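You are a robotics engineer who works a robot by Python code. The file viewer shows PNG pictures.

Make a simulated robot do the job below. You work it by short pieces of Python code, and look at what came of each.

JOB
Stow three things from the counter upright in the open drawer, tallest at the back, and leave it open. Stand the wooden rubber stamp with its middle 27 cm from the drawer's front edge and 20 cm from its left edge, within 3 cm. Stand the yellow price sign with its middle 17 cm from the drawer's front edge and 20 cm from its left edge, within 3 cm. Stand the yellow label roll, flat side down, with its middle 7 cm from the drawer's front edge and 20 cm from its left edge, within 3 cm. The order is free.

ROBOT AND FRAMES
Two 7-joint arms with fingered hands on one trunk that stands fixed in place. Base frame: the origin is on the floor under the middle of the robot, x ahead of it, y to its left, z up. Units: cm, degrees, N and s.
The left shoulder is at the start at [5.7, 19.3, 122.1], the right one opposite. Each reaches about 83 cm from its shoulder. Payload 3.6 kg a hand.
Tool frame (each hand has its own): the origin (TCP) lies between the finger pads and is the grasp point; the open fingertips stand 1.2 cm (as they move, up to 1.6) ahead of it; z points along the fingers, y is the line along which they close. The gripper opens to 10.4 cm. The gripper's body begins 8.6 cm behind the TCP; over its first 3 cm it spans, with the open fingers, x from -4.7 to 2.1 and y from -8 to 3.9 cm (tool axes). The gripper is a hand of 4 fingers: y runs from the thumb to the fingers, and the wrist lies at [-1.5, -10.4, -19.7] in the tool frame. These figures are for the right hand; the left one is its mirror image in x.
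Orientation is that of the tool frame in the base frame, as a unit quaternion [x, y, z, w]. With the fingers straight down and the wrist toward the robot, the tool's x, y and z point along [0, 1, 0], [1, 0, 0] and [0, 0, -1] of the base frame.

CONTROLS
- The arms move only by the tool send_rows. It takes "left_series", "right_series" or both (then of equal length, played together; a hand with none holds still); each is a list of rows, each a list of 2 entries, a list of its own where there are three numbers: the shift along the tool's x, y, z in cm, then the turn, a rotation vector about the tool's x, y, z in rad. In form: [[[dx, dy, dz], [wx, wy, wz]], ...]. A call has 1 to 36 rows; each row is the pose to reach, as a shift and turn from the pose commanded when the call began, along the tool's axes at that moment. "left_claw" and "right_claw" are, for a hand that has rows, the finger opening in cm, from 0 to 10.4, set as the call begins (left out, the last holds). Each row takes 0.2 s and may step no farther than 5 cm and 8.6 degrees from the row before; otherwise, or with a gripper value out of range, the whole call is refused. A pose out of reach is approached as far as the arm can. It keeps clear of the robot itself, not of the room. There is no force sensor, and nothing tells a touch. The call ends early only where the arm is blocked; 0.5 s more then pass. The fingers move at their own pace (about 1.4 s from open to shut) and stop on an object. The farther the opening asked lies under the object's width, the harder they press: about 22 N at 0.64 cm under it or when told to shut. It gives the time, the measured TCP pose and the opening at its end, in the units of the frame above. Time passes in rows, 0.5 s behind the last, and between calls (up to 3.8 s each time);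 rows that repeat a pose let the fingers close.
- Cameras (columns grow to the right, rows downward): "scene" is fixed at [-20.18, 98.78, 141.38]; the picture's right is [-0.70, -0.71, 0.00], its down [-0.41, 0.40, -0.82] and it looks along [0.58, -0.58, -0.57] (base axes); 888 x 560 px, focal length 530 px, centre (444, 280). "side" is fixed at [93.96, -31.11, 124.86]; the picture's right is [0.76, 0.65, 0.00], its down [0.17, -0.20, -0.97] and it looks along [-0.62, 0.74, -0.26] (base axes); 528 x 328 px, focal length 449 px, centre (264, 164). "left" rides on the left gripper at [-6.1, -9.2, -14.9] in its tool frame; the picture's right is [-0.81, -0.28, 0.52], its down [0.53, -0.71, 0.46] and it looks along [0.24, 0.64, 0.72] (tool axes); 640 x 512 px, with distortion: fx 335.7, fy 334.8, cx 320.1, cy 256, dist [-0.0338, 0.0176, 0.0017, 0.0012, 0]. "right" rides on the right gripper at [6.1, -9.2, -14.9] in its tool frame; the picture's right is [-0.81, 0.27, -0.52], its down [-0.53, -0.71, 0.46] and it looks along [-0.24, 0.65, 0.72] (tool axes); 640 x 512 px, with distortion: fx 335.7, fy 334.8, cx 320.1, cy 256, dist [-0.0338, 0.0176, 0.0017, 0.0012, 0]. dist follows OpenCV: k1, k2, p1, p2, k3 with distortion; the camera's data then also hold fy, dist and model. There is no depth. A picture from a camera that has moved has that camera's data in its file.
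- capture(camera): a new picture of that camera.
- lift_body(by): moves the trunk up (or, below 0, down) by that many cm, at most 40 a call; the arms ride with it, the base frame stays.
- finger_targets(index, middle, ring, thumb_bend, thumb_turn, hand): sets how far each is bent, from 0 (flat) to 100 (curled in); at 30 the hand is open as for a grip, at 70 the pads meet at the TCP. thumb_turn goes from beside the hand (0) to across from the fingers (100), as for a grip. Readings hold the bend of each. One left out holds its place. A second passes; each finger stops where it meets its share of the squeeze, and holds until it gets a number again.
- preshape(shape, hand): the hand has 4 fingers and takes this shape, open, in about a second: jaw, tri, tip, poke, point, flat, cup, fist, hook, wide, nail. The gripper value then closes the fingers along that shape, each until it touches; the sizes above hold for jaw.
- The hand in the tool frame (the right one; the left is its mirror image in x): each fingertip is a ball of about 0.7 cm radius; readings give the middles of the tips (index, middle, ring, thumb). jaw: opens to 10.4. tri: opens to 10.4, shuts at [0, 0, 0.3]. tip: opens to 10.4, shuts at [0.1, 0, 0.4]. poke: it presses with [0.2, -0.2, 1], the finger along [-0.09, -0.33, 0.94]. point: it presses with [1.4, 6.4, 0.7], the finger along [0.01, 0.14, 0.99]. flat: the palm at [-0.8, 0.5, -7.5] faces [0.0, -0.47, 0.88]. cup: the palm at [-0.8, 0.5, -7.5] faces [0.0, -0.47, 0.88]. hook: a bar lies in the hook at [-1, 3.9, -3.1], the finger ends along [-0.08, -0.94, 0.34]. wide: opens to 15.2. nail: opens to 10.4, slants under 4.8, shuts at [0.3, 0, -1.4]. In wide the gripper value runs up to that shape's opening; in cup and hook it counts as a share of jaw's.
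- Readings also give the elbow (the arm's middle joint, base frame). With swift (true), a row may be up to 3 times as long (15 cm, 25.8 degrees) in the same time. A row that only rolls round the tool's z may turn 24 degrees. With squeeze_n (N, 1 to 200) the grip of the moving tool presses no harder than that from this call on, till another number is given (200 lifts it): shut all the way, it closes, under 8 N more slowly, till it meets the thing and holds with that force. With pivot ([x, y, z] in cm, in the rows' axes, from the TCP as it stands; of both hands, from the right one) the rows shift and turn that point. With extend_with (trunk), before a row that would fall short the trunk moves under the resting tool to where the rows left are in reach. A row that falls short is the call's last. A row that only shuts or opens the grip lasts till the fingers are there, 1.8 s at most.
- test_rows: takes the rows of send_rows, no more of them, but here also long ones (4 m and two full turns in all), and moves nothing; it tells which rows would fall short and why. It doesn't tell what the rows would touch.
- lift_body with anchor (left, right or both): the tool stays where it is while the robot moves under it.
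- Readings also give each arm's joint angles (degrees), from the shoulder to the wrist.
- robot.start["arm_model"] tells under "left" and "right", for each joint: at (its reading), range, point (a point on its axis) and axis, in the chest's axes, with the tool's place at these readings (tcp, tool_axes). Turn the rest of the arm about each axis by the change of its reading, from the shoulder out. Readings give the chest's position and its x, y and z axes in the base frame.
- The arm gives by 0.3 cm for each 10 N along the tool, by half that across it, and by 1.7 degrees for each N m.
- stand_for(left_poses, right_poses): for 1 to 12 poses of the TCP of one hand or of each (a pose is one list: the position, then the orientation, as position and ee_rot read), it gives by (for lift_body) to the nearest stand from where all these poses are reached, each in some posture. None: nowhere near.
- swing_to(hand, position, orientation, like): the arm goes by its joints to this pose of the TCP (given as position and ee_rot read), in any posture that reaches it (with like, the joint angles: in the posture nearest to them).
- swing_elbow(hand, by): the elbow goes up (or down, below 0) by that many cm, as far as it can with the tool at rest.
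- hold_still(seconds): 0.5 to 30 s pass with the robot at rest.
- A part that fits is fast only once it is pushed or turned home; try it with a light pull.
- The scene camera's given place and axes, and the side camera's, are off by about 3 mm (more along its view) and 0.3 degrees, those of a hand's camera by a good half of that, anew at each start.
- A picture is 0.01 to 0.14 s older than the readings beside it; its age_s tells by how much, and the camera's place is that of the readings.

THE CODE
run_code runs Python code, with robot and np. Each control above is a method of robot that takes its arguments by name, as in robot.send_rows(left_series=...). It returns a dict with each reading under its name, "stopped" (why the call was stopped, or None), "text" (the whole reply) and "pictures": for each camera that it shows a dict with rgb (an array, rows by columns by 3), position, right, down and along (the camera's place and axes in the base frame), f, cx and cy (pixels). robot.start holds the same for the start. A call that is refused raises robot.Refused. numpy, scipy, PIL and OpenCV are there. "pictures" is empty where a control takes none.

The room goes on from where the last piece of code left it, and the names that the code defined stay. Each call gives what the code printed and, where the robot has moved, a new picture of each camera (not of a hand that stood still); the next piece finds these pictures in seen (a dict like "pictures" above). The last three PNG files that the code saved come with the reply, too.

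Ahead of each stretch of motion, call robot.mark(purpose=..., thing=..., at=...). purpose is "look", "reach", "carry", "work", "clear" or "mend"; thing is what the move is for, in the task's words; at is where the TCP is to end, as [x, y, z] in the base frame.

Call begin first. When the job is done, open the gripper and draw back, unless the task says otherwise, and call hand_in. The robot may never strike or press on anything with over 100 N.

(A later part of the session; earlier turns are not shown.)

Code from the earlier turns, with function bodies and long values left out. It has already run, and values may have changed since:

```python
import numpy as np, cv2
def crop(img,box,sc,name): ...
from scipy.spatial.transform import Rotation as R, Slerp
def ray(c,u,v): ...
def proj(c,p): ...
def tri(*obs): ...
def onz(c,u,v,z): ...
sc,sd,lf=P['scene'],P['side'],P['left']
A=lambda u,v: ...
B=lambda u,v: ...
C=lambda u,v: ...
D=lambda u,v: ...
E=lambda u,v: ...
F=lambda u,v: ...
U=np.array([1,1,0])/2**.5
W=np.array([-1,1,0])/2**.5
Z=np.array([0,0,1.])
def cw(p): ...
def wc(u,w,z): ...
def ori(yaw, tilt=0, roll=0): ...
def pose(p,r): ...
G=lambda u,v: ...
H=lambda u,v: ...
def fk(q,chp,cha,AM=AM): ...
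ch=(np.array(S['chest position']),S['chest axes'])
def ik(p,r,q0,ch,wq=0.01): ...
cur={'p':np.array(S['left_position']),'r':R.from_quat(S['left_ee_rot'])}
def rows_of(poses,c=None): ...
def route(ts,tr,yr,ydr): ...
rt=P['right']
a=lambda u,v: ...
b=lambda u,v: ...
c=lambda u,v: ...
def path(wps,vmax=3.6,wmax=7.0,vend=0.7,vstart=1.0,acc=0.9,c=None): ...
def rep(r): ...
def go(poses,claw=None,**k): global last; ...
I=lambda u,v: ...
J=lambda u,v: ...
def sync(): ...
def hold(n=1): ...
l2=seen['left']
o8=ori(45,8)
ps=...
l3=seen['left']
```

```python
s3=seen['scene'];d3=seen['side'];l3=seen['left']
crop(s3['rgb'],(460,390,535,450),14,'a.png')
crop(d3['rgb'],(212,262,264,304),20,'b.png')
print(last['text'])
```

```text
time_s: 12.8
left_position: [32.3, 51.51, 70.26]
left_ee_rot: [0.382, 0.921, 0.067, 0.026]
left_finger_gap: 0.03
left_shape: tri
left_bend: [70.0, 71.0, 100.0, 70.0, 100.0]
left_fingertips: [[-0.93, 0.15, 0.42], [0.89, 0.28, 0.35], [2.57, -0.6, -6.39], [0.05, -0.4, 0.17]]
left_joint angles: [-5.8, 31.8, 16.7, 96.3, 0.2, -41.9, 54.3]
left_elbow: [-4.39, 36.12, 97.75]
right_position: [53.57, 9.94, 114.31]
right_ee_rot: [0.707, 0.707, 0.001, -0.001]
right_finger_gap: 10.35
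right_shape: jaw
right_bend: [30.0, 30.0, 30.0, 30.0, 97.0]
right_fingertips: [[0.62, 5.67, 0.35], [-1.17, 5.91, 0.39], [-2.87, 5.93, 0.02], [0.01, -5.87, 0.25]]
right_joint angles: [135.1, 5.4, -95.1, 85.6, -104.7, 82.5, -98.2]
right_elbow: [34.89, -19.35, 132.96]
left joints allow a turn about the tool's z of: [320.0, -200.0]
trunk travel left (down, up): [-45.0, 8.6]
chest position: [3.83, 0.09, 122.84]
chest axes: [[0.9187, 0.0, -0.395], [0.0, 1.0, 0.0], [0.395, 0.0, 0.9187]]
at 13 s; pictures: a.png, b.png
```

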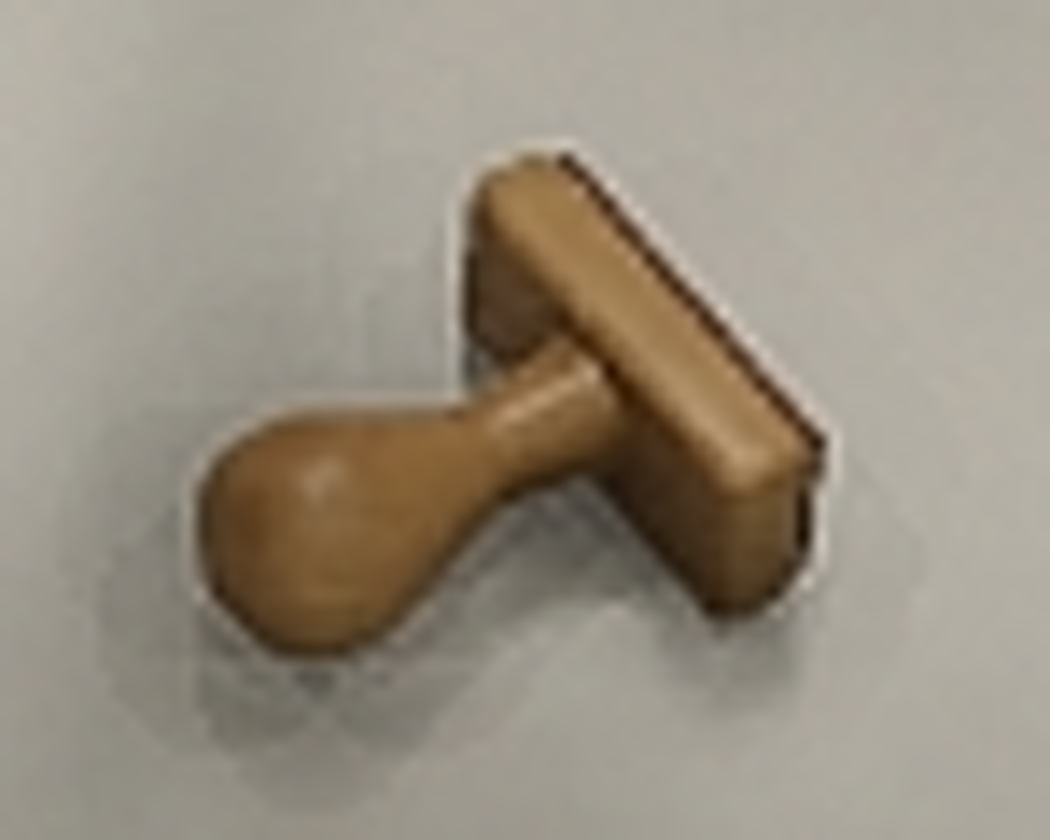

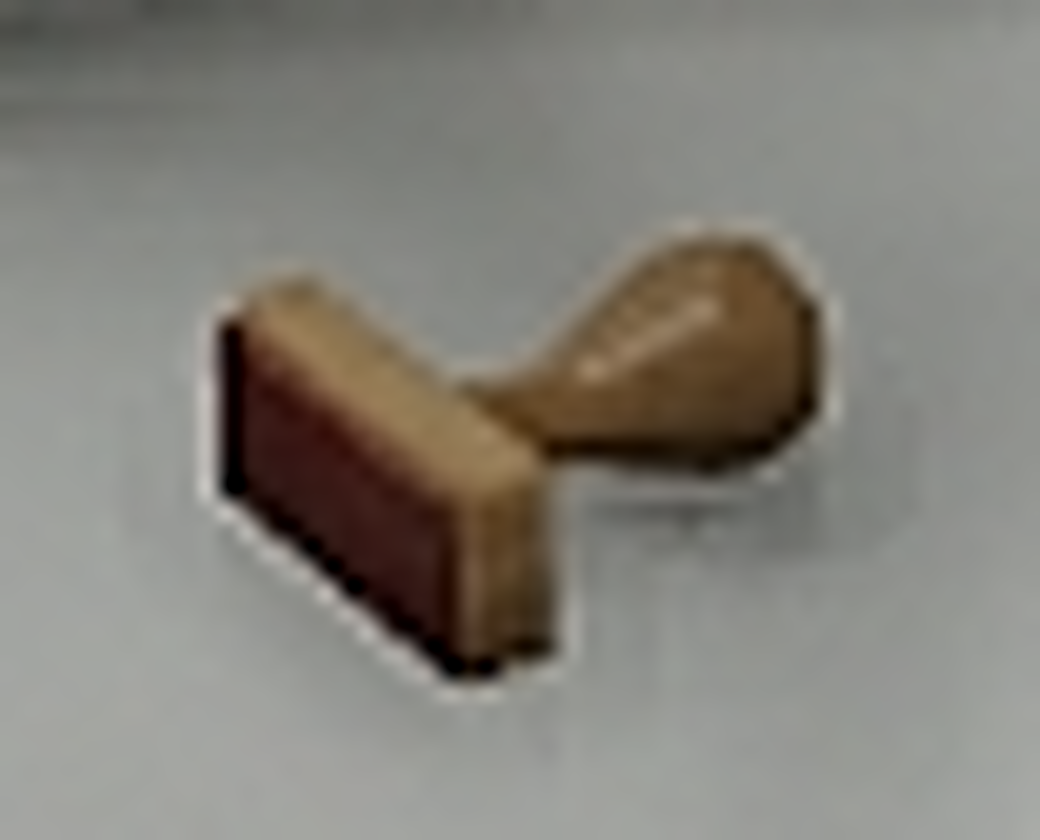

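```python
K=lambda u,v:(s3,460+u/14,390+v/14); L=lambda u,v:(d3,212+u/20,262+v/20)
res={}
for n,o in dict(knob=(K(318,535),L(710,352)),topL_in=(K(735,487),L(315,275)),topL_out=(K(812,455),L(240,305)),topR_in=(K(478,190),L(548,462)),topR_out=(K(548,152),L(470,500))).items():
    p,e=tri(*o);res[n]=cw(p);print(n,cw(p),e)
```

```text
knob [48.99 19.67 63.46] [0.09, 0.09]
topL_in [43.69 19.92 64.73] [0.14, 0.14]
topL_out [42.65 19.33 64.67] [0.17, 0.17]
topR_in [46.65 14.86 64.73] [0.13, 0.13]
topR_out [45.64 14.12 64.66] [0.12, 0.12]
at 13 s; pictures: none, as the robot has not moved
```

```python
sync()
im=d3['rgb'].copy()
for p in [l3['position']]:
    u,v=proj(d3,p)[0];cv2.circle(im,(int(u),int(v)),1,(255,0,0),-1)
crop(im,(150,140,320,290),6,'a.png')
im=sd['rgb'].copy()
u,v=proj(sd,rt['position'])[0];print(u,v);cv2.circle(im,(int(u),int(v)),1,(255,0,0),-1)
u,v=proj(sd,lf['position'])[0];print(u,v);cv2.circle(im,(int(u),int(v)),1,(255,0,0),-1)
crop(im,(140,0,330,150),6,'b.png')
ang=30.7; av=np.cos(np.radians(ang))*U+np.sin(np.radians(ang))*W
blk=wc(44.66,17.05,63.45)
yawp=45+ang-90
for roll in (25,-25): print(roll, ori(yawp,0,roll).apply([0,0,-1])@av)
opick=ori(yawp,0,-25) if ori(yawp,0,-25).apply([0,0,-1])@av>0 else ori(yawp,0,25)
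sg=-1 if ori(yawp,0,-25).apply([0,0,-1])@av>0 else 1
ppick=blk+2.65*av+0.05*Z
print(cw(ppick),sg)
for yw in (-45,-15):
    oput=ori(yw,0,-sg*65)
    rt_=[(ppick+7*Z,opick),(ppick,opick),(ppick+4*Z,opick),(wc(53,16,70),ori((yawp+yw)/2,0,-sg*20)),(wc(59.3,13.7,68),oput),(wc(59.3,13.7,65.7),oput),(wc(54,13.7,70),oput),(wc(52,13.7,85),ori(0,0,-sg*30)),(wc(60,14,102),ori(30)),(wc(77.9,15.9,102),ori(45))]
    print(robot.test_rows(left_series=rows_of(rt_))['text'])
    q=np.array(last['left_joint angles'])
    for p,r_ in rt_:
        q,e=ik(p,r_,q,ch);pts=fk(q,*ch)[2];print(q.round(0),round(e,2),'elbow',cw(pts[3]),'wrist',cw(pts[5]),'cam',cw(p+r_.apply([-6.1,-9.2,-14.9])))
```

```text
213.18129512658348 11.45031009092645
228.62336998869853 24.128320682400386
25 -0.42261826174069955
-25 0.42261826174069955
[46.94 18.4  63.5 ] -1
every row is in reach
left fingertips at the last pose, as now bent (base frame): [[44.6, 66.0, 101.7], [43.3, 67.3, 101.7], [41.6, 67.9, 108.5], [43.5, 66.2, 101.9]]
[-20.  71. -13.  71. -11.  42.  84.] 0.05 elbow [ 34.62  34.15 112.28] wrist [49.89 32.31 87.76] cam [42.9  26.71 86.58]
[  3.  57. -26.  49. -24.  51.  84.] 0.04 elbow [ 33.2   30.3  104.31] wrist [49.91 32.32 80.77] cam [42.9  26.71 79.58]
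[ -9.  65. -20.  62. -17.  46.  86.] 0.02 elbow [ 33.81  32.99 108.73] wrist [49.96 32.34 84.72] cam [42.9  26.71 83.58]
[-30.  63.   4.  93. -37.   2.  65.] 0.03 elbow [ 30.79  36.07 111.44] wrist [45.12 24.67 89.03] cam [40.12 22.01 81.92]
[ -3.  20.  27.  70. -42.  32. -13.] 0.06 elbow [18.82 25.33 94.96] wrist [42.07 24.13 77.77] cam [43.22 22.9  68.77]
[  2.  19.  28.  61. -42.  36. -18.] 0.01 elbow [19.96 23.56 94.09] wrist [42.06 24.14 75.41] cam [43.22 22.9  66.47]
[-13.  15.  28.  83. -42.  28. -13.] 0.02 elbow [13.34 27.13 96.42] wrist [36.76 24.15 79.68] cam [37.92 22.9  70.77]
[-26.  32.  32. 134.  13. -57.   1.] 0.05 elbow [ 17.51  34.92 103.51] wrist [ 38.55  15.05 102.79] cam [36.49 11.2  94.85]
[ -6.  52.  58. 123.  53. -91.  24.] 0.02 elbow [ 31.01  33.16 106.19] wrist [ 50.29  18.15 121.7 ] cam [ 49.53  10.49 116.9 ]
[-18.  88.  42.  78.  67. -60.  38.] 0.05 elbow [ 41.41  30.13 121.47] wrist [ 67.4   17.41 121.73] cam [ 68.7   9.8 116.9]
every row is in reach
left fingertips at the last pose, as now bent (base frame): [[44.6, 66.0, 101.7], [43.3, 67.3, 101.7], [41.6, 67.9, 108.5], [43.5, 66.2, 101.9]]
[-20.  71. -13.  71. -11.  42.  84.] 0.05 elbow [ 34.62  34.15 112.28] wrist [49.89 32.31 87.76] cam [42.9  26.71 86.58]
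[  3.  57. -26.  49. -24.  51.  84.] 0.04 elbow [ 33.2   30.3  104.31] wrist [49.91 32.32 80.77] cam [42.9  26.71 79.58]
[ -9.  65. -20.  62. -17.  46.  86.] 0.02 elbow [ 33.81  32.99 108.73] wrist [49.96 32.34 84.72] cam [42.9  26.71 83.58]
[-30.  66.  -1.  99. -30. -15.  72.] 0.04 elbow [ 31.94  35.73 112.1 ] wrist [43.15 22.33 89.03] cam [39.01 18.47 81.92]
[ -1.  41. -17.  81. -70. -44.  58.] 0.03 elbow [26.28 29.   98.97] wrist [39.16 14.13 77.73] cam [40.77 13.63 68.77]
[  2.  39. -20.  74. -76. -43.  63.] 0.01 elbow [26.36 27.38 97.73] wrist [39.15 14.12 75.41] cam [40.77 13.63 66.47]
[-11.  41. -17.  93. -69. -51.  53.] 0.01 elbow [ 23.88  31.56 100.53] wrist [33.85 14.13 79.68] cam [35.47 13.63 70.77]
[-46.  55.  31. 134.   2. -53.  36.] 0.06 elbow [ 26.12  38.7  113.82] wrist [ 38.53  15.01 102.77] cam [36.49 11.2  94.85]
[-29.  58.  68. 123.  60. -78.  32.] 0.03 elbow [ 30.14  36.83 112.62] wrist [ 50.29  18.14 121.7 ] cam [ 49.53  10.49 116.9 ]
[-36.  89.  59.  78.  68. -59.  38.] 0.03 elbow [ 41.42  30.12 121.76] wrist [ 67.42  17.4  121.72] cam [ 68.7   9.8 116.9]
at 13 s; pictures: scene, side, a.png, b.png
```

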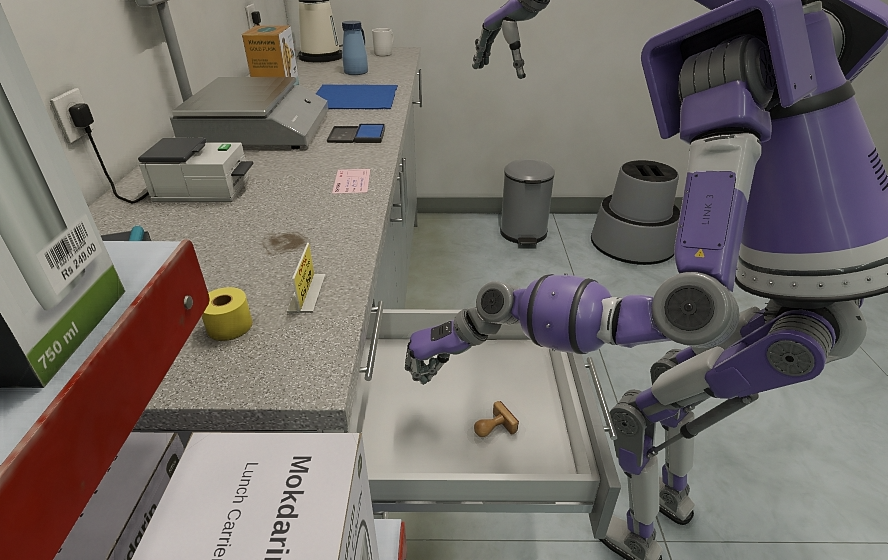

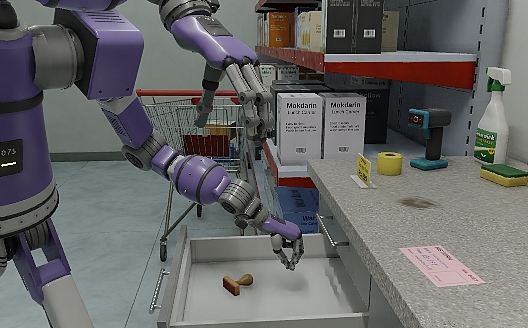

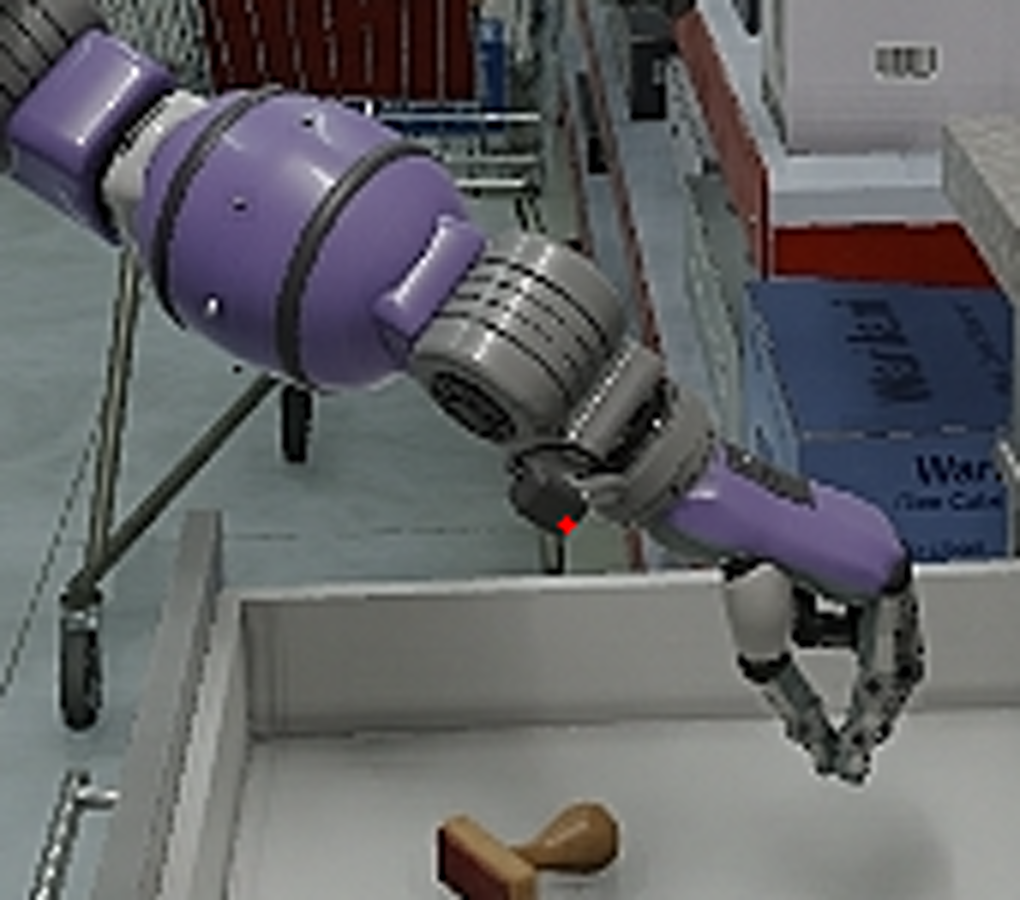

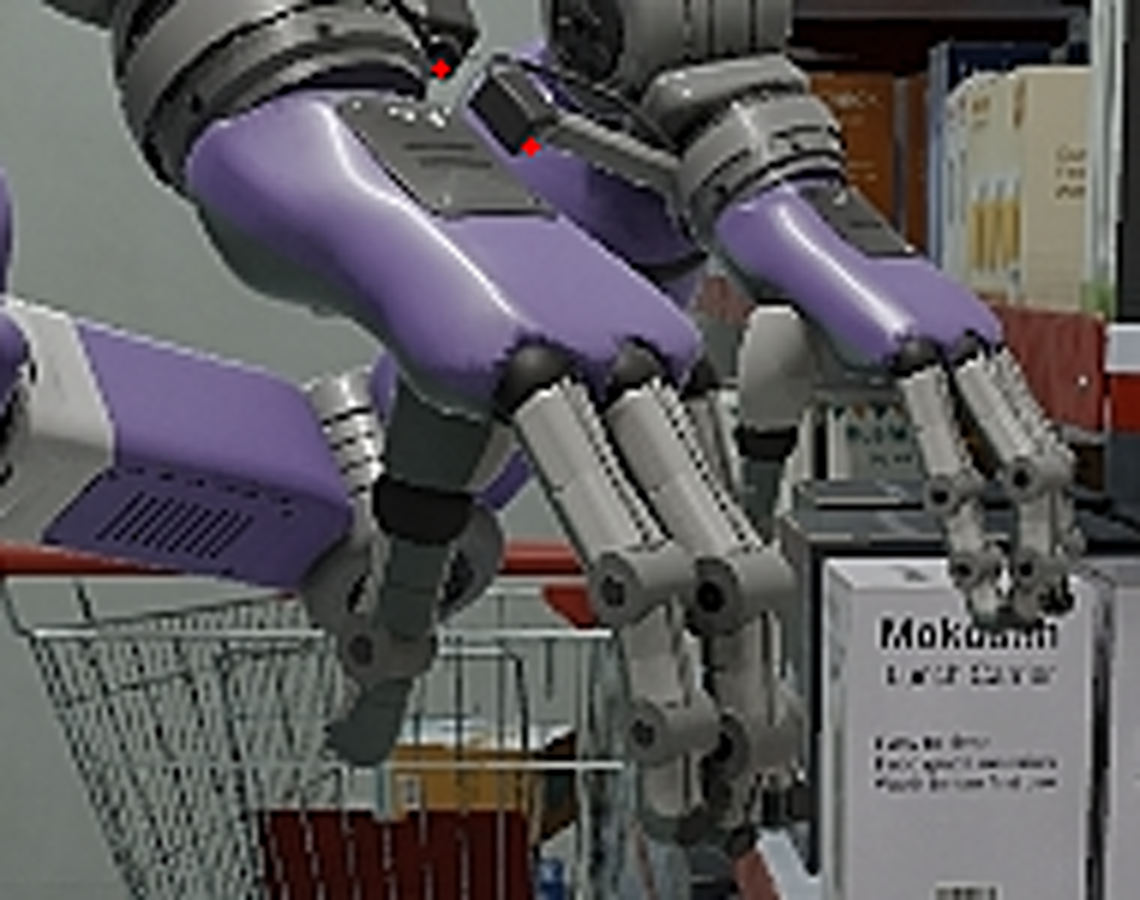

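```python
robot.mark(purpose='mend',thing='wooden rubber stamp',at=ppick.round(1).tolist())
tz=opick.apply([0,0,1])
ps=path([(wc(53,16.3,71),ori(15,4,-12)),(ppick+4.3*Z+1.0*av,opick)],vmax=3,wmax=7)
print(len(ps))
r=go(ps,claw=4.8)
l4=r['pictures']['left'];crop(l4['rgb'],(260,220,500,460),4,'c.png')
crop(r['pictures']['side']['rgb'],(190,200,310,310),8,'b.png')
```

```text
14
stopped None t 16.0 tcp(u,w,z) [47.79 18.94 68.04] gap 4.68 q [0.1, 71.2, -38.5, 60.8, -0.2, 46.6, 76.9] elbow [ 36.35  31.91 110.19] chest [3.83, 0.07, 122.84]
 err [-0.02  0.01  0.24] [-0.  -0.  -0.1] tips [[-0.87, 3.07, 0.4], [0.86, 3.12, 0.33], [2.54, -0.67, -5.55], [0.05, -3.17, 0.28]] bend [52.0, 51.0, 95.0, 53.0, 100.0]
Traceback (most recent call last):
  File "code18", line 7, in <module>
    l4=r['pictures']['left'];crop(l4['rgb'],(260,220,500,460),4,'c.png')
       ~~~~~~~~~~~~~^^^^^^^^
KeyError: 'left'
at 16 s; pictures: scene, left, side
```

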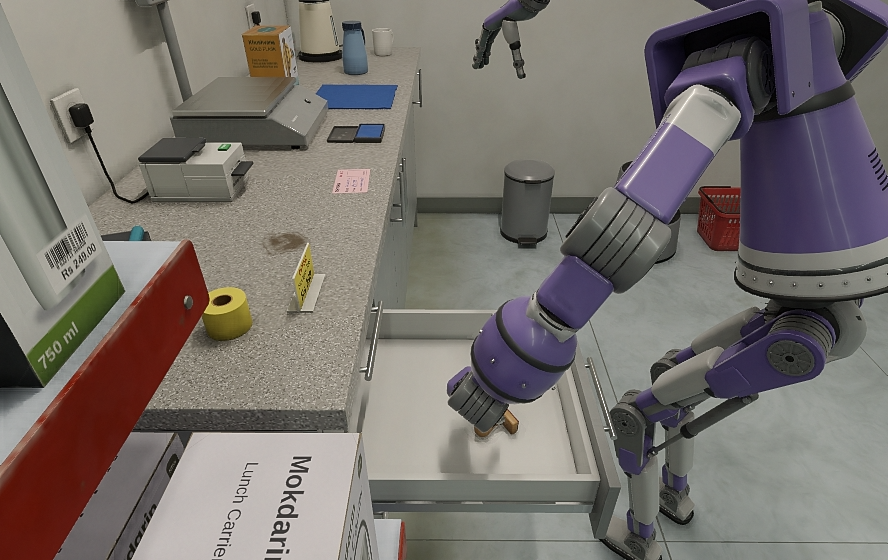

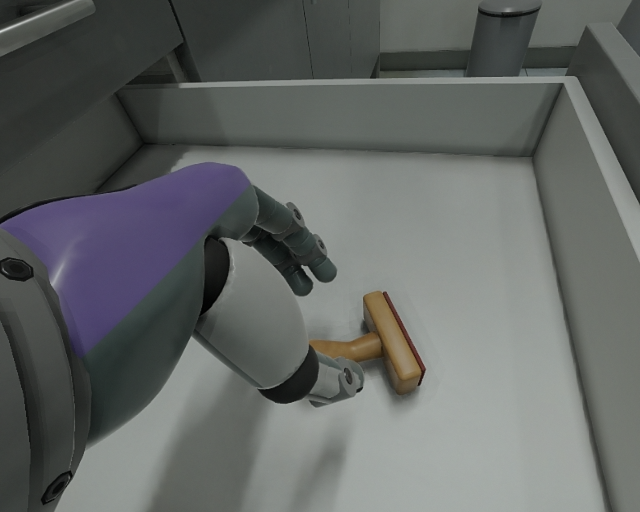

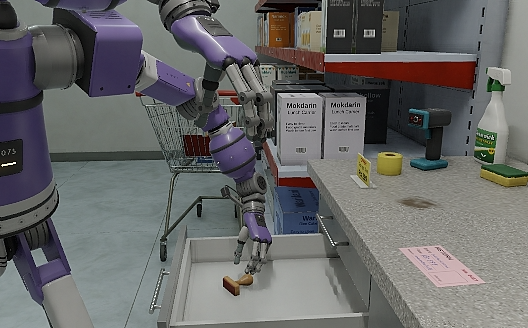

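```python
l4=seen['left'];im=l4['rgb'].copy()
lv=np.cross(Z,av)
mod=[blk+0.65*av*s+3*lv*t+1.35*Z for s in(-1,1) for t in(-1,1)]+[blk+av*k for k in(0.65,1.7,2.5,3.25,5.1)]
for u,v in proj(l4,mod): im[int(v),int(u)]=(0,0,255)
tp=np.array(last['left_position'])+R.from_quat(last['left_ee_rot']).apply(last['left_fingertips'])
for u,v in proj(l4,tp): im[int(v),int(u)]=(255,0,0)
crop(im,(280,250,440,420),6,'a.png')
crop(seen['side']['rgb'],(200,220,290,310),10,'b.png')
print(cw(onz(l4,532,156,62.05)),cw(onz(l4,144,144,62.05)),cw(onz(l4,563,84,69.3)),cw(onz(l4,603,510,62.05)))
print(cw(tri((l4,532,156),C(828,277))[0]),tri((l4,532,156),C(828,277))[1])
```

```text
[32.63 -6.7  62.05] [80.91 -6.43 62.05] [32.5  -6.72 69.3 ] [33.06 23.31 62.05]
[32.98 -5.98 62.6 ] [0.13, 0.13]
at 16 s; pictures: a.png, b.png
```

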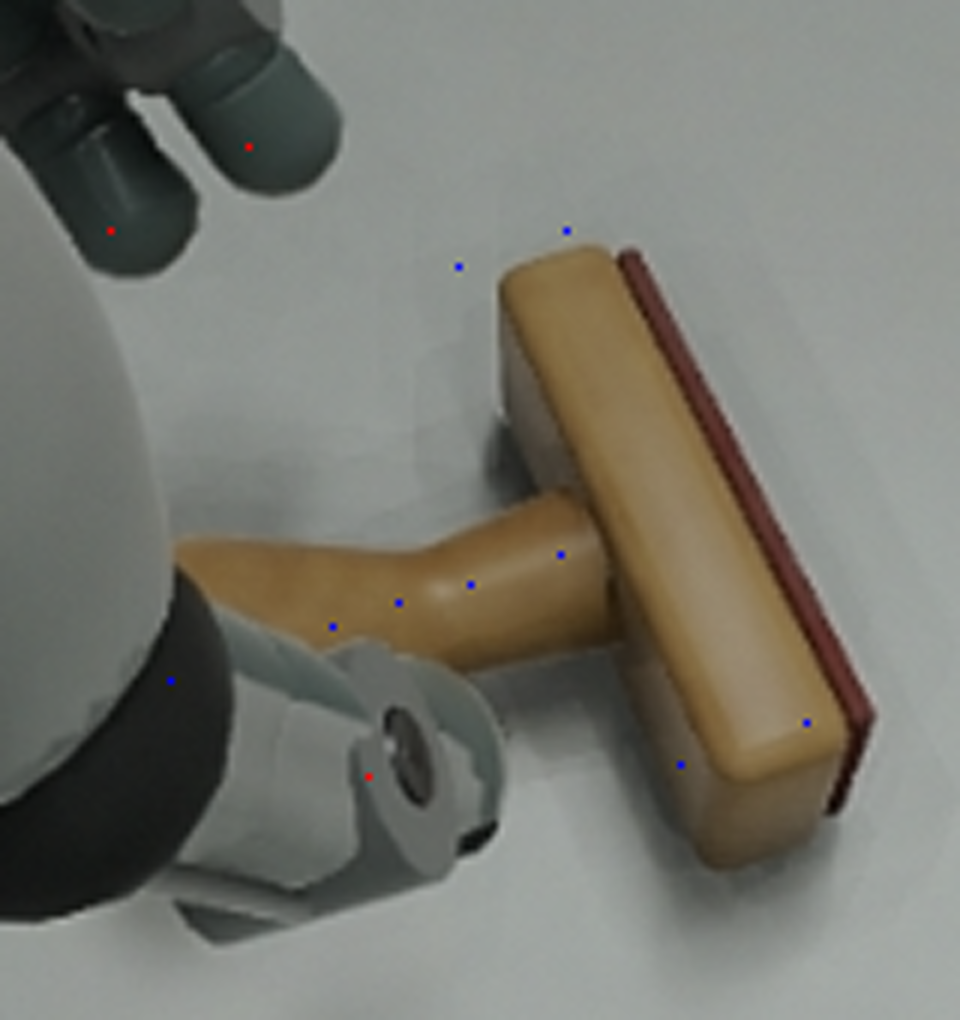

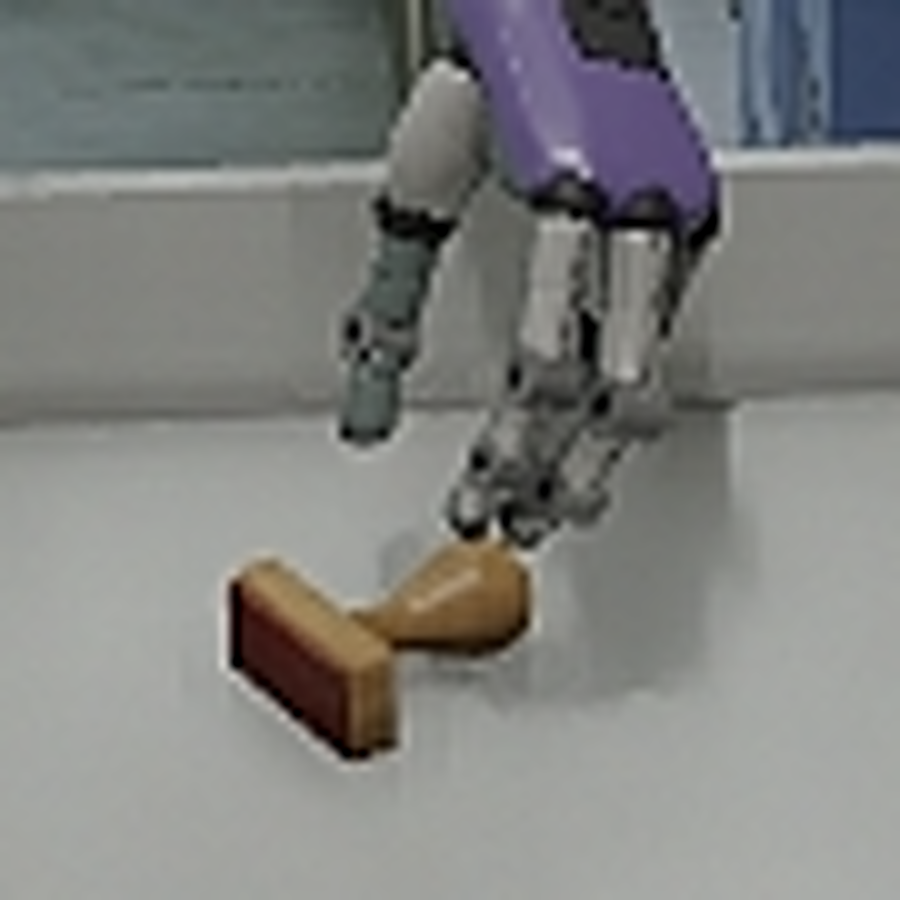

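```python
sync()
ppick=blk+2.6*av+0.15*lv; ppick[2]=63.6
r=go(path([(ppick+1.8*Z+0.35*av,opick),(ppick,opick)],vmax=1.6,vend=0.4))
r=go(hold(),claw=0,squeeze_n=12)
```

```text
stopped None t 17.5 tcp(u,w,z) [46.79 18.48 63.59] gap 4.68 q [9.2, 61.3, -42.5, 47.7, -7.3, 50.8, 77.2] elbow [ 34.9   29.84 104.95] chest [3.83, 0.08, 122.84]
 err [-0.   -0.04 -0.01] [-0.  -0.3  0.1] tips [[-0.87, 3.07, 0.4], [0.86, 3.12, 0.33], [2.54, -0.67, -5.55], [0.05, -3.17, 0.28]] bend [52.0, 51.0, 95.0, 53.0, 100.0]
stopped None t 19.2 tcp(u,w,z) [46.78 18.5  63.58] gap 1.09 q [9.1, 61.3, -42.5, 47.8, -7.3, 50.8, 77.2] elbow [ 34.9   29.84 104.95] chest [3.83, 0.09, 122.84]
 err [-0.03 -0.03 -0.02] [ 0.  -0.2  0.3] tips [[-0.93, 1.17, 0.33], [0.77, 1.49, 0.31], [2.52, -0.63, -5.61], [-0.04, -1.4, 0.33]] bend [66.0, 64.0, 96.0, 66.0, 100.0]
at 19 s; pictures: scene, left, side
```

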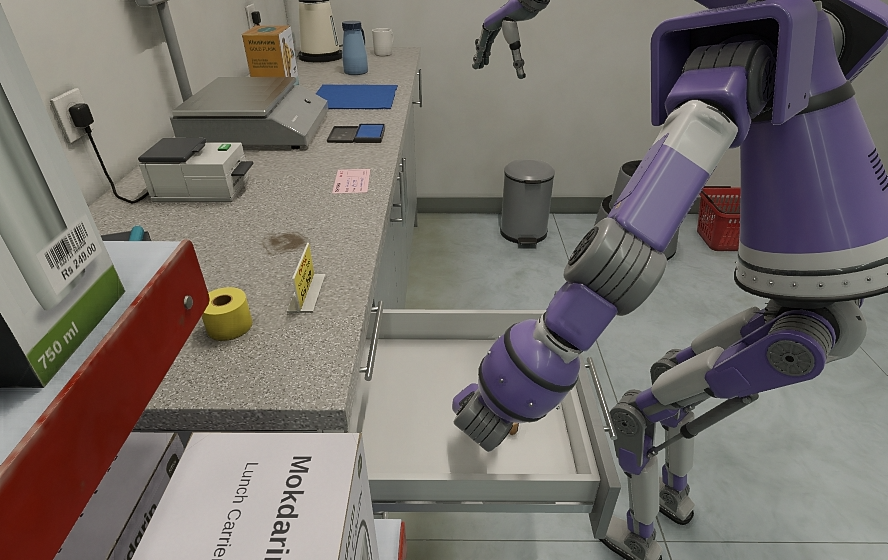

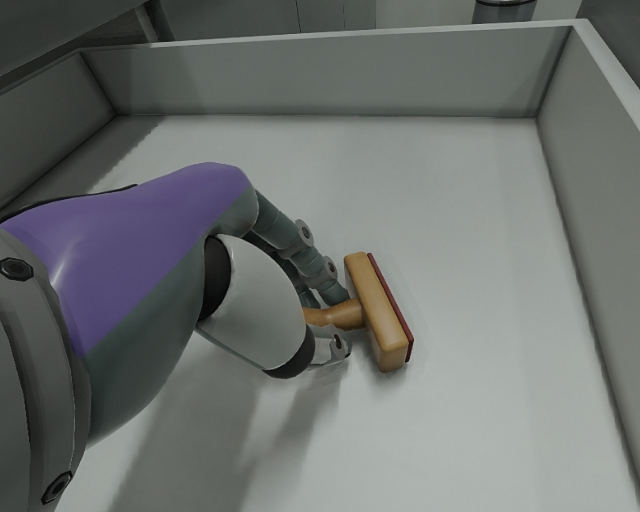

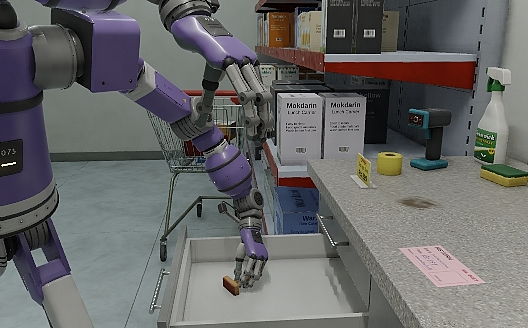

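```python
l5=seen['left'];crop(l5['rgb'],(270,230,450,410),5,'a.png')
crop(seen['side']['rgb'],(200,230,290,310),10,'b.png')
crop(seen['scene']['rgb'],(440,370,540,460),9,'c.png')
```

```text
at 19 s; pictures: a.png, b.png, c.png
```

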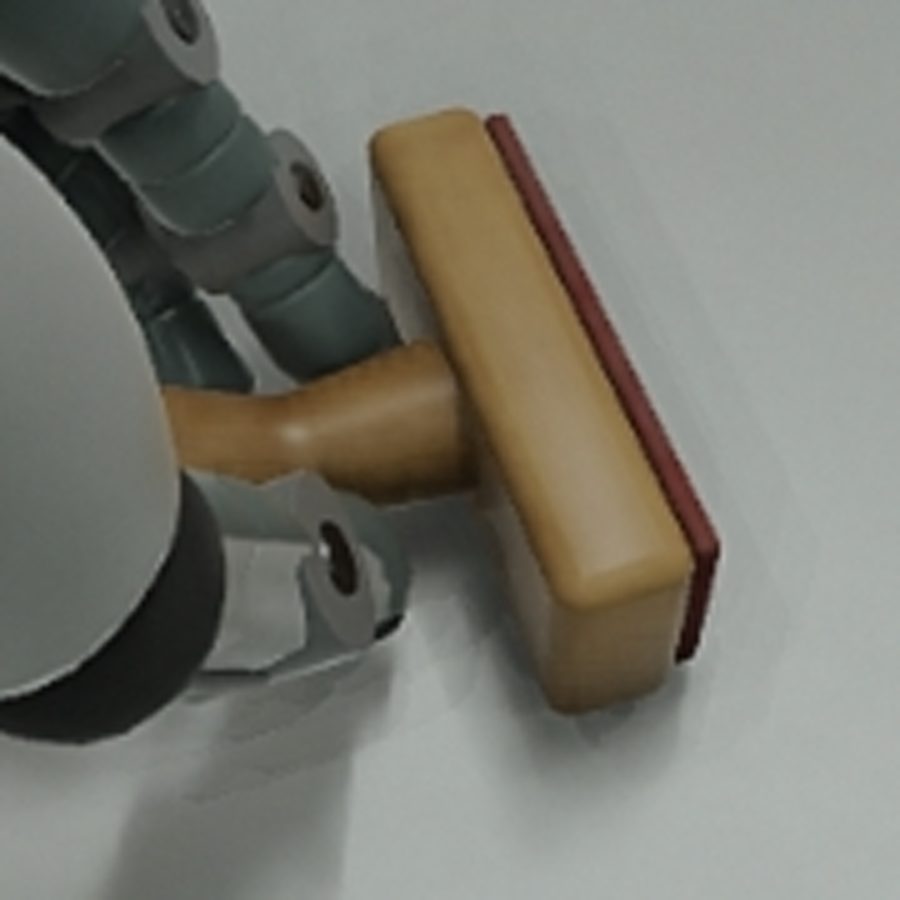

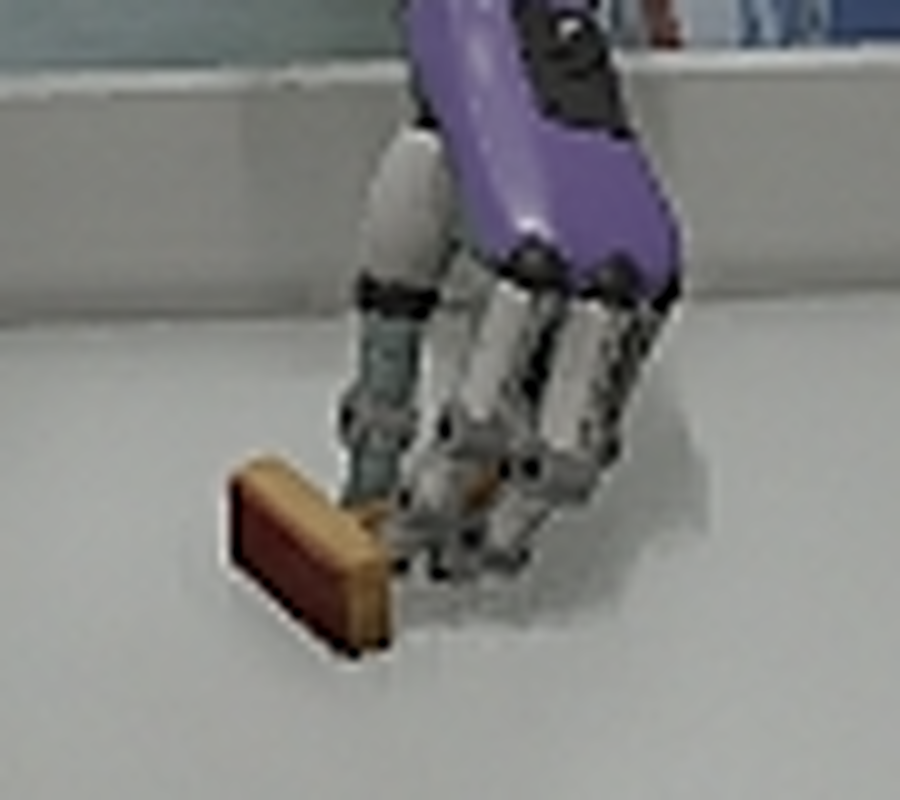

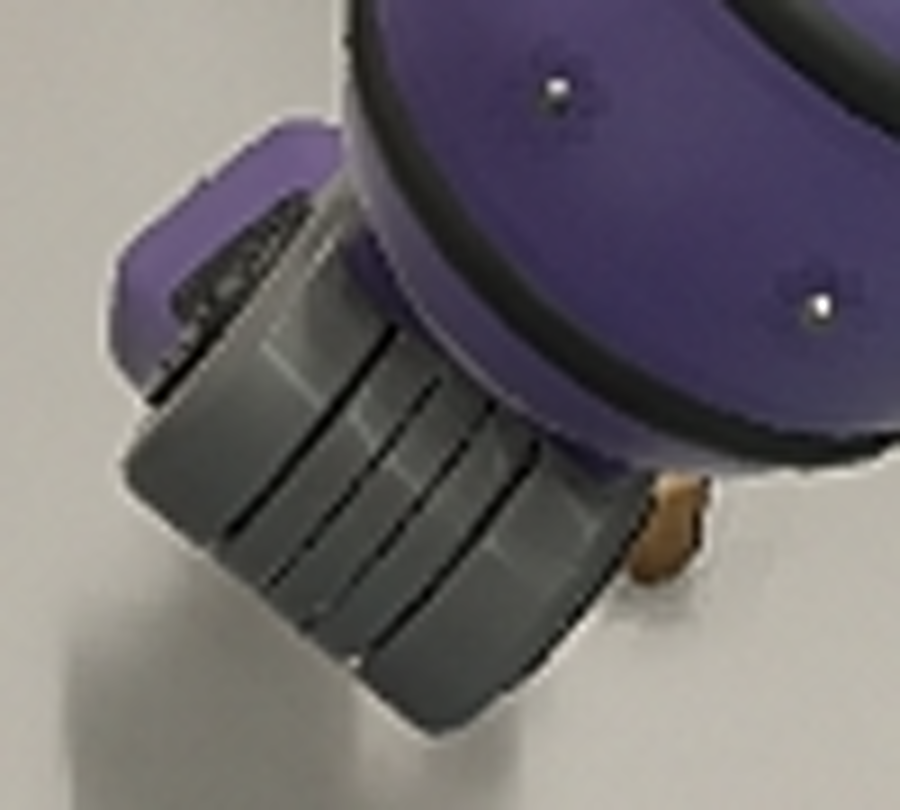

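```python
oput=ori(-45,0,65)
ps=path([(ppick+2.2*Z,opick),(wc(49.5,17.3,68.3),ori(-22,0,-5)),(wc(55,15,68.6),ori(-37,0,38)),(wc(59.3,13.7,67.3),oput)],vmax=2,wmax=6,vstart=0.6,acc=0.5,vend=0.4)
print(len(ps))
t=robot.test_rows(left_series=rows_of(ps));print(t['text'])
if t['text'].startswith('every'):
    robot.mark(purpose='mend',thing='wooden rubber stamp',at=wc(59.3,13.7,65.7).round(1).tolist())
    r=go(ps)
```

```text
22
every row is in reach
left fingertips at the last pose, as now bent (base frame): [[33.1, 50.8, 66.2], [33.8, 51.1, 67.7], [28.8, 49.3, 71.9], [31.5, 52.8, 67.0]]
stopped None t 24.0 tcp(u,w,z) [59.37 13.73 67.19] gap 0.97 q [-3.2, 24.2, 20.5, 66.6, -26.9, 30.4, -23.0] elbow [20.09 26.5  95.87] chest [3.84, 0.08, 122.84]
 err [ 0.03  0.07 -0.11] [-0.1 -0.1 -0.1] tips [[-0.87, 1.03, 0.35], [0.84, 1.41, 0.42], [2.47, -0.62, -6.61], [0.02, -1.29, 0.4]] bend [66.0, 65.0, 100.0, 67.0, 100.0]
at 24 s; pictures: scene, left, side
```

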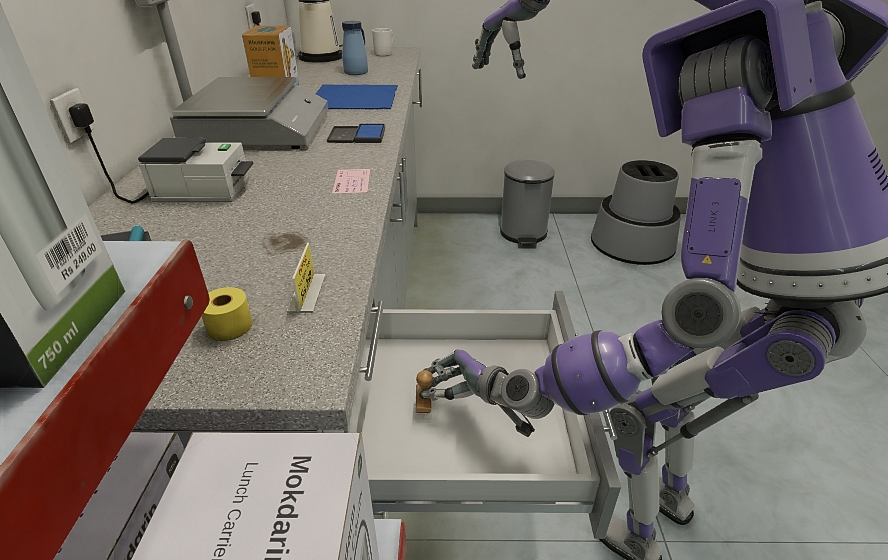

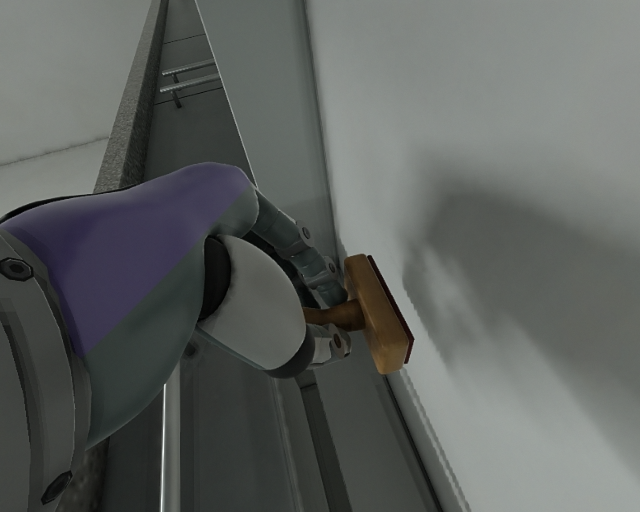

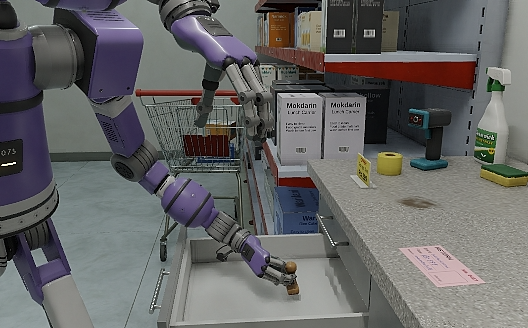

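```python
l6=seen['left'];s6=seen['scene'];d6=seen['side']
crop(l6['rgb'],(270,230,450,410),5,'a.png')
crop(d6['rgb'],(250,230,330,310),12,'b.png')
crop(s6['rgb'],(390,360,470,440),12,'c.png')
```

```text
at 24 s; pictures: a.png, b.png, c.png
```

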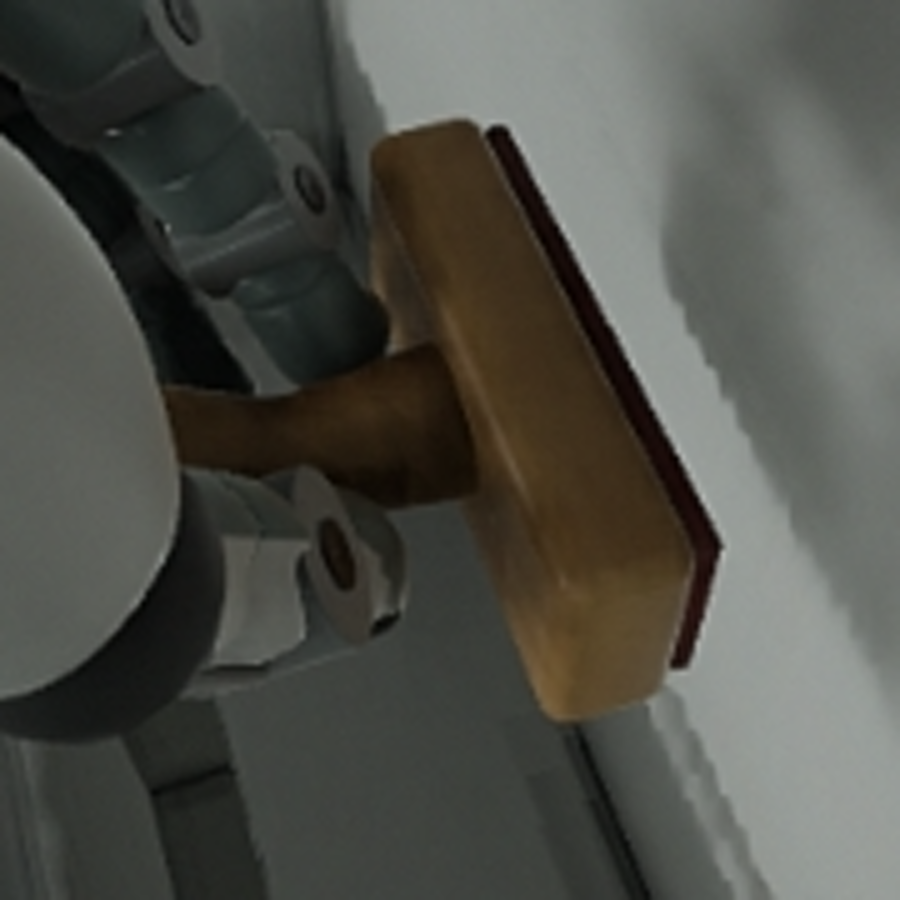

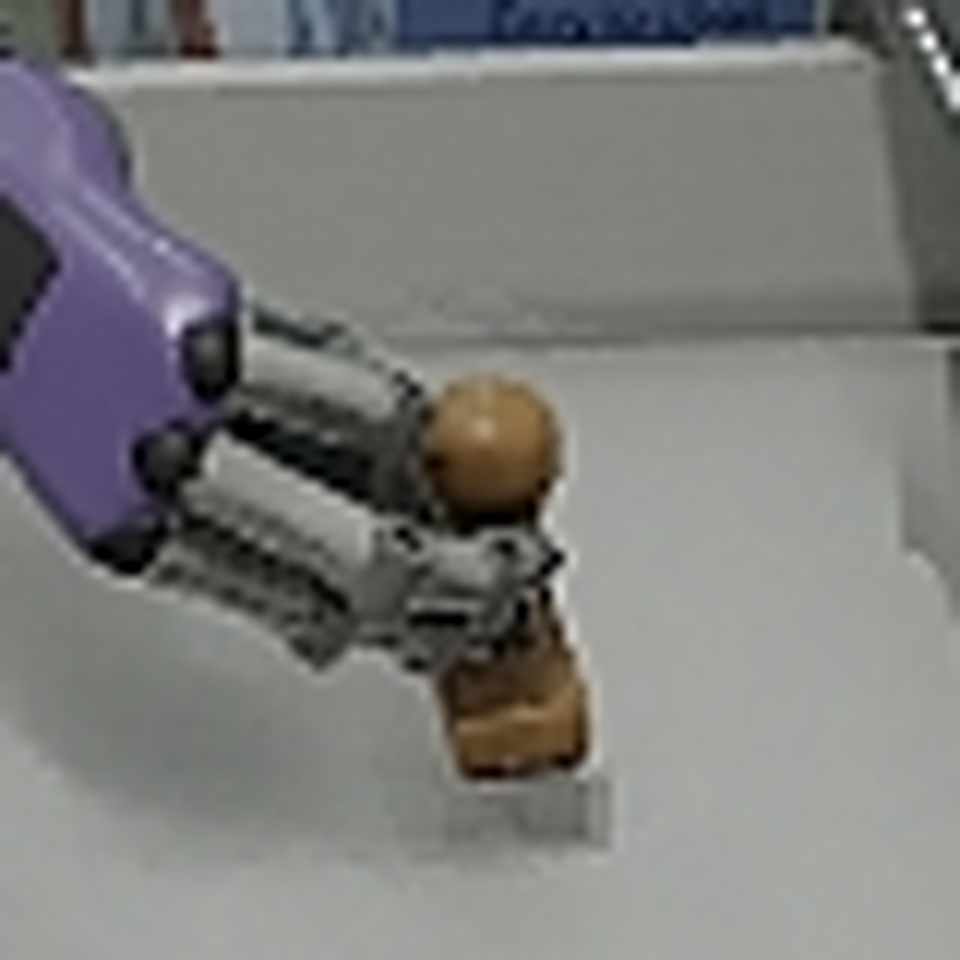

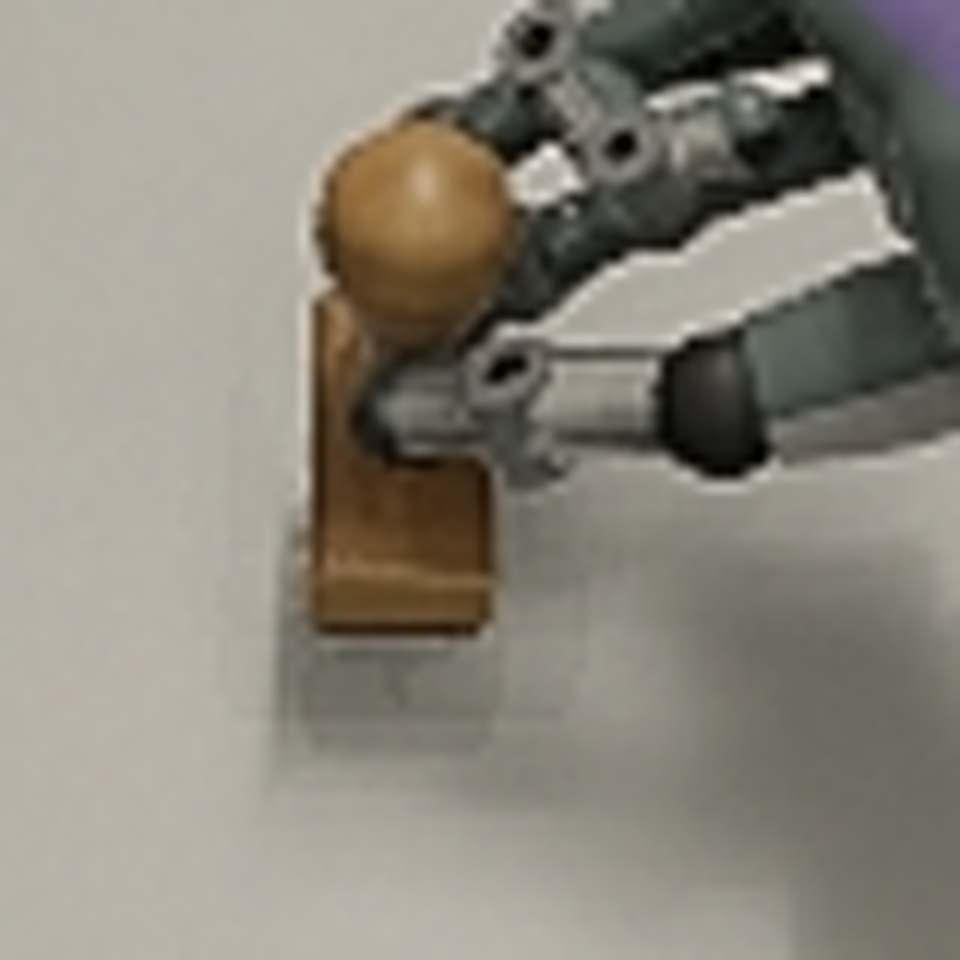

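```python
M_=lambda u,v:(s6,390+u/12,360+v/12); N_=lambda u,v:(d6,250+u/12,230+v/12)
p,e=tri(M_(416,216),N_(490,445));print('knob',cw(p),e)
p,e=tri((s6,588,372),(d6,189,205));print('bulge',cw(p),e)
def onw(c,u,v,w):
    o,d=ray(c,u,v);return cw(o+d*(w-o@W)/(d@W))
kw=cw(tri(M_(416,216),N_(490,445))[0])[1]
print('bottom L',onw(*M_(325,634),kw+2.85),onw(*M_(480,634),kw+2.85))
print('bottom R',onw(*N_(465,780),kw-2.85),onw(*N_(578,772),kw-2.85))
```

```text
knob [59.74 13.44 69.99] [0.08, 0.08]
bulge [33.91 25.11 83.21] [0.08, 0.08]
bottom L [61.12 16.29 63.65] [58.68 16.29 63.67]
bottom R [58.98 10.59 63.83] [61.36 10.59 63.9 ]
at 24 s; pictures: none, as the robot has not moved
```

```python
sync()
oput=ori(-45,0,63)
r=go(path([(wc(59.15,13.9,65.42),oput)],vmax=0.8,vstart=0.5,acc=0.4,vend=0.25))
robot.mark(purpose='clear',thing='wooden rubber stamp',at=cur['p'].round(1).tolist())
r=go(hold(),claw=5.5)
```

```text
stopped None t 25.4 tcp(u,w,z) [59.11 13.73 65.47] gap 0.97 q [-1.1, 24.6, 19.2, 61.9, -26.9, 32.0, -22.7] elbow [21.18 25.72 95.3 ] chest [3.83, 0.09, 122.84]
 err [ 0.09 -0.14  0.05] [-0.2 -0.1 -0.2] tips [[-0.87, 1.03, 0.35], [0.84, 1.41, 0.42], [2.47, -0.62, -6.61], [0.02, -1.29, 0.4]] bend [66.0, 65.0, 100.0, 67.0, 100.0]
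stopped None t 27.0 tcp(u,w,z) [59.12 13.72 65.5 ] gap 5.58 q [-1.1, 24.6, 19.2, 61.9, -26.9, 32.0, -22.6] elbow [21.18 25.72 95.3 ] chest [3.83, 0.08, 122.84]
 err [ 0.1  -0.14  0.08] [ 0.  -0.2 -0.2] tips [[-0.9, 3.39, 0.39], [0.9, 3.51, 0.39], [2.53, -0.68, -5.6], [-0.06, -3.62, 0.31]] bend [49.0, 49.0, 95.0, 47.0, 100.0]
at 27 s; pictures: scene, left, side
```

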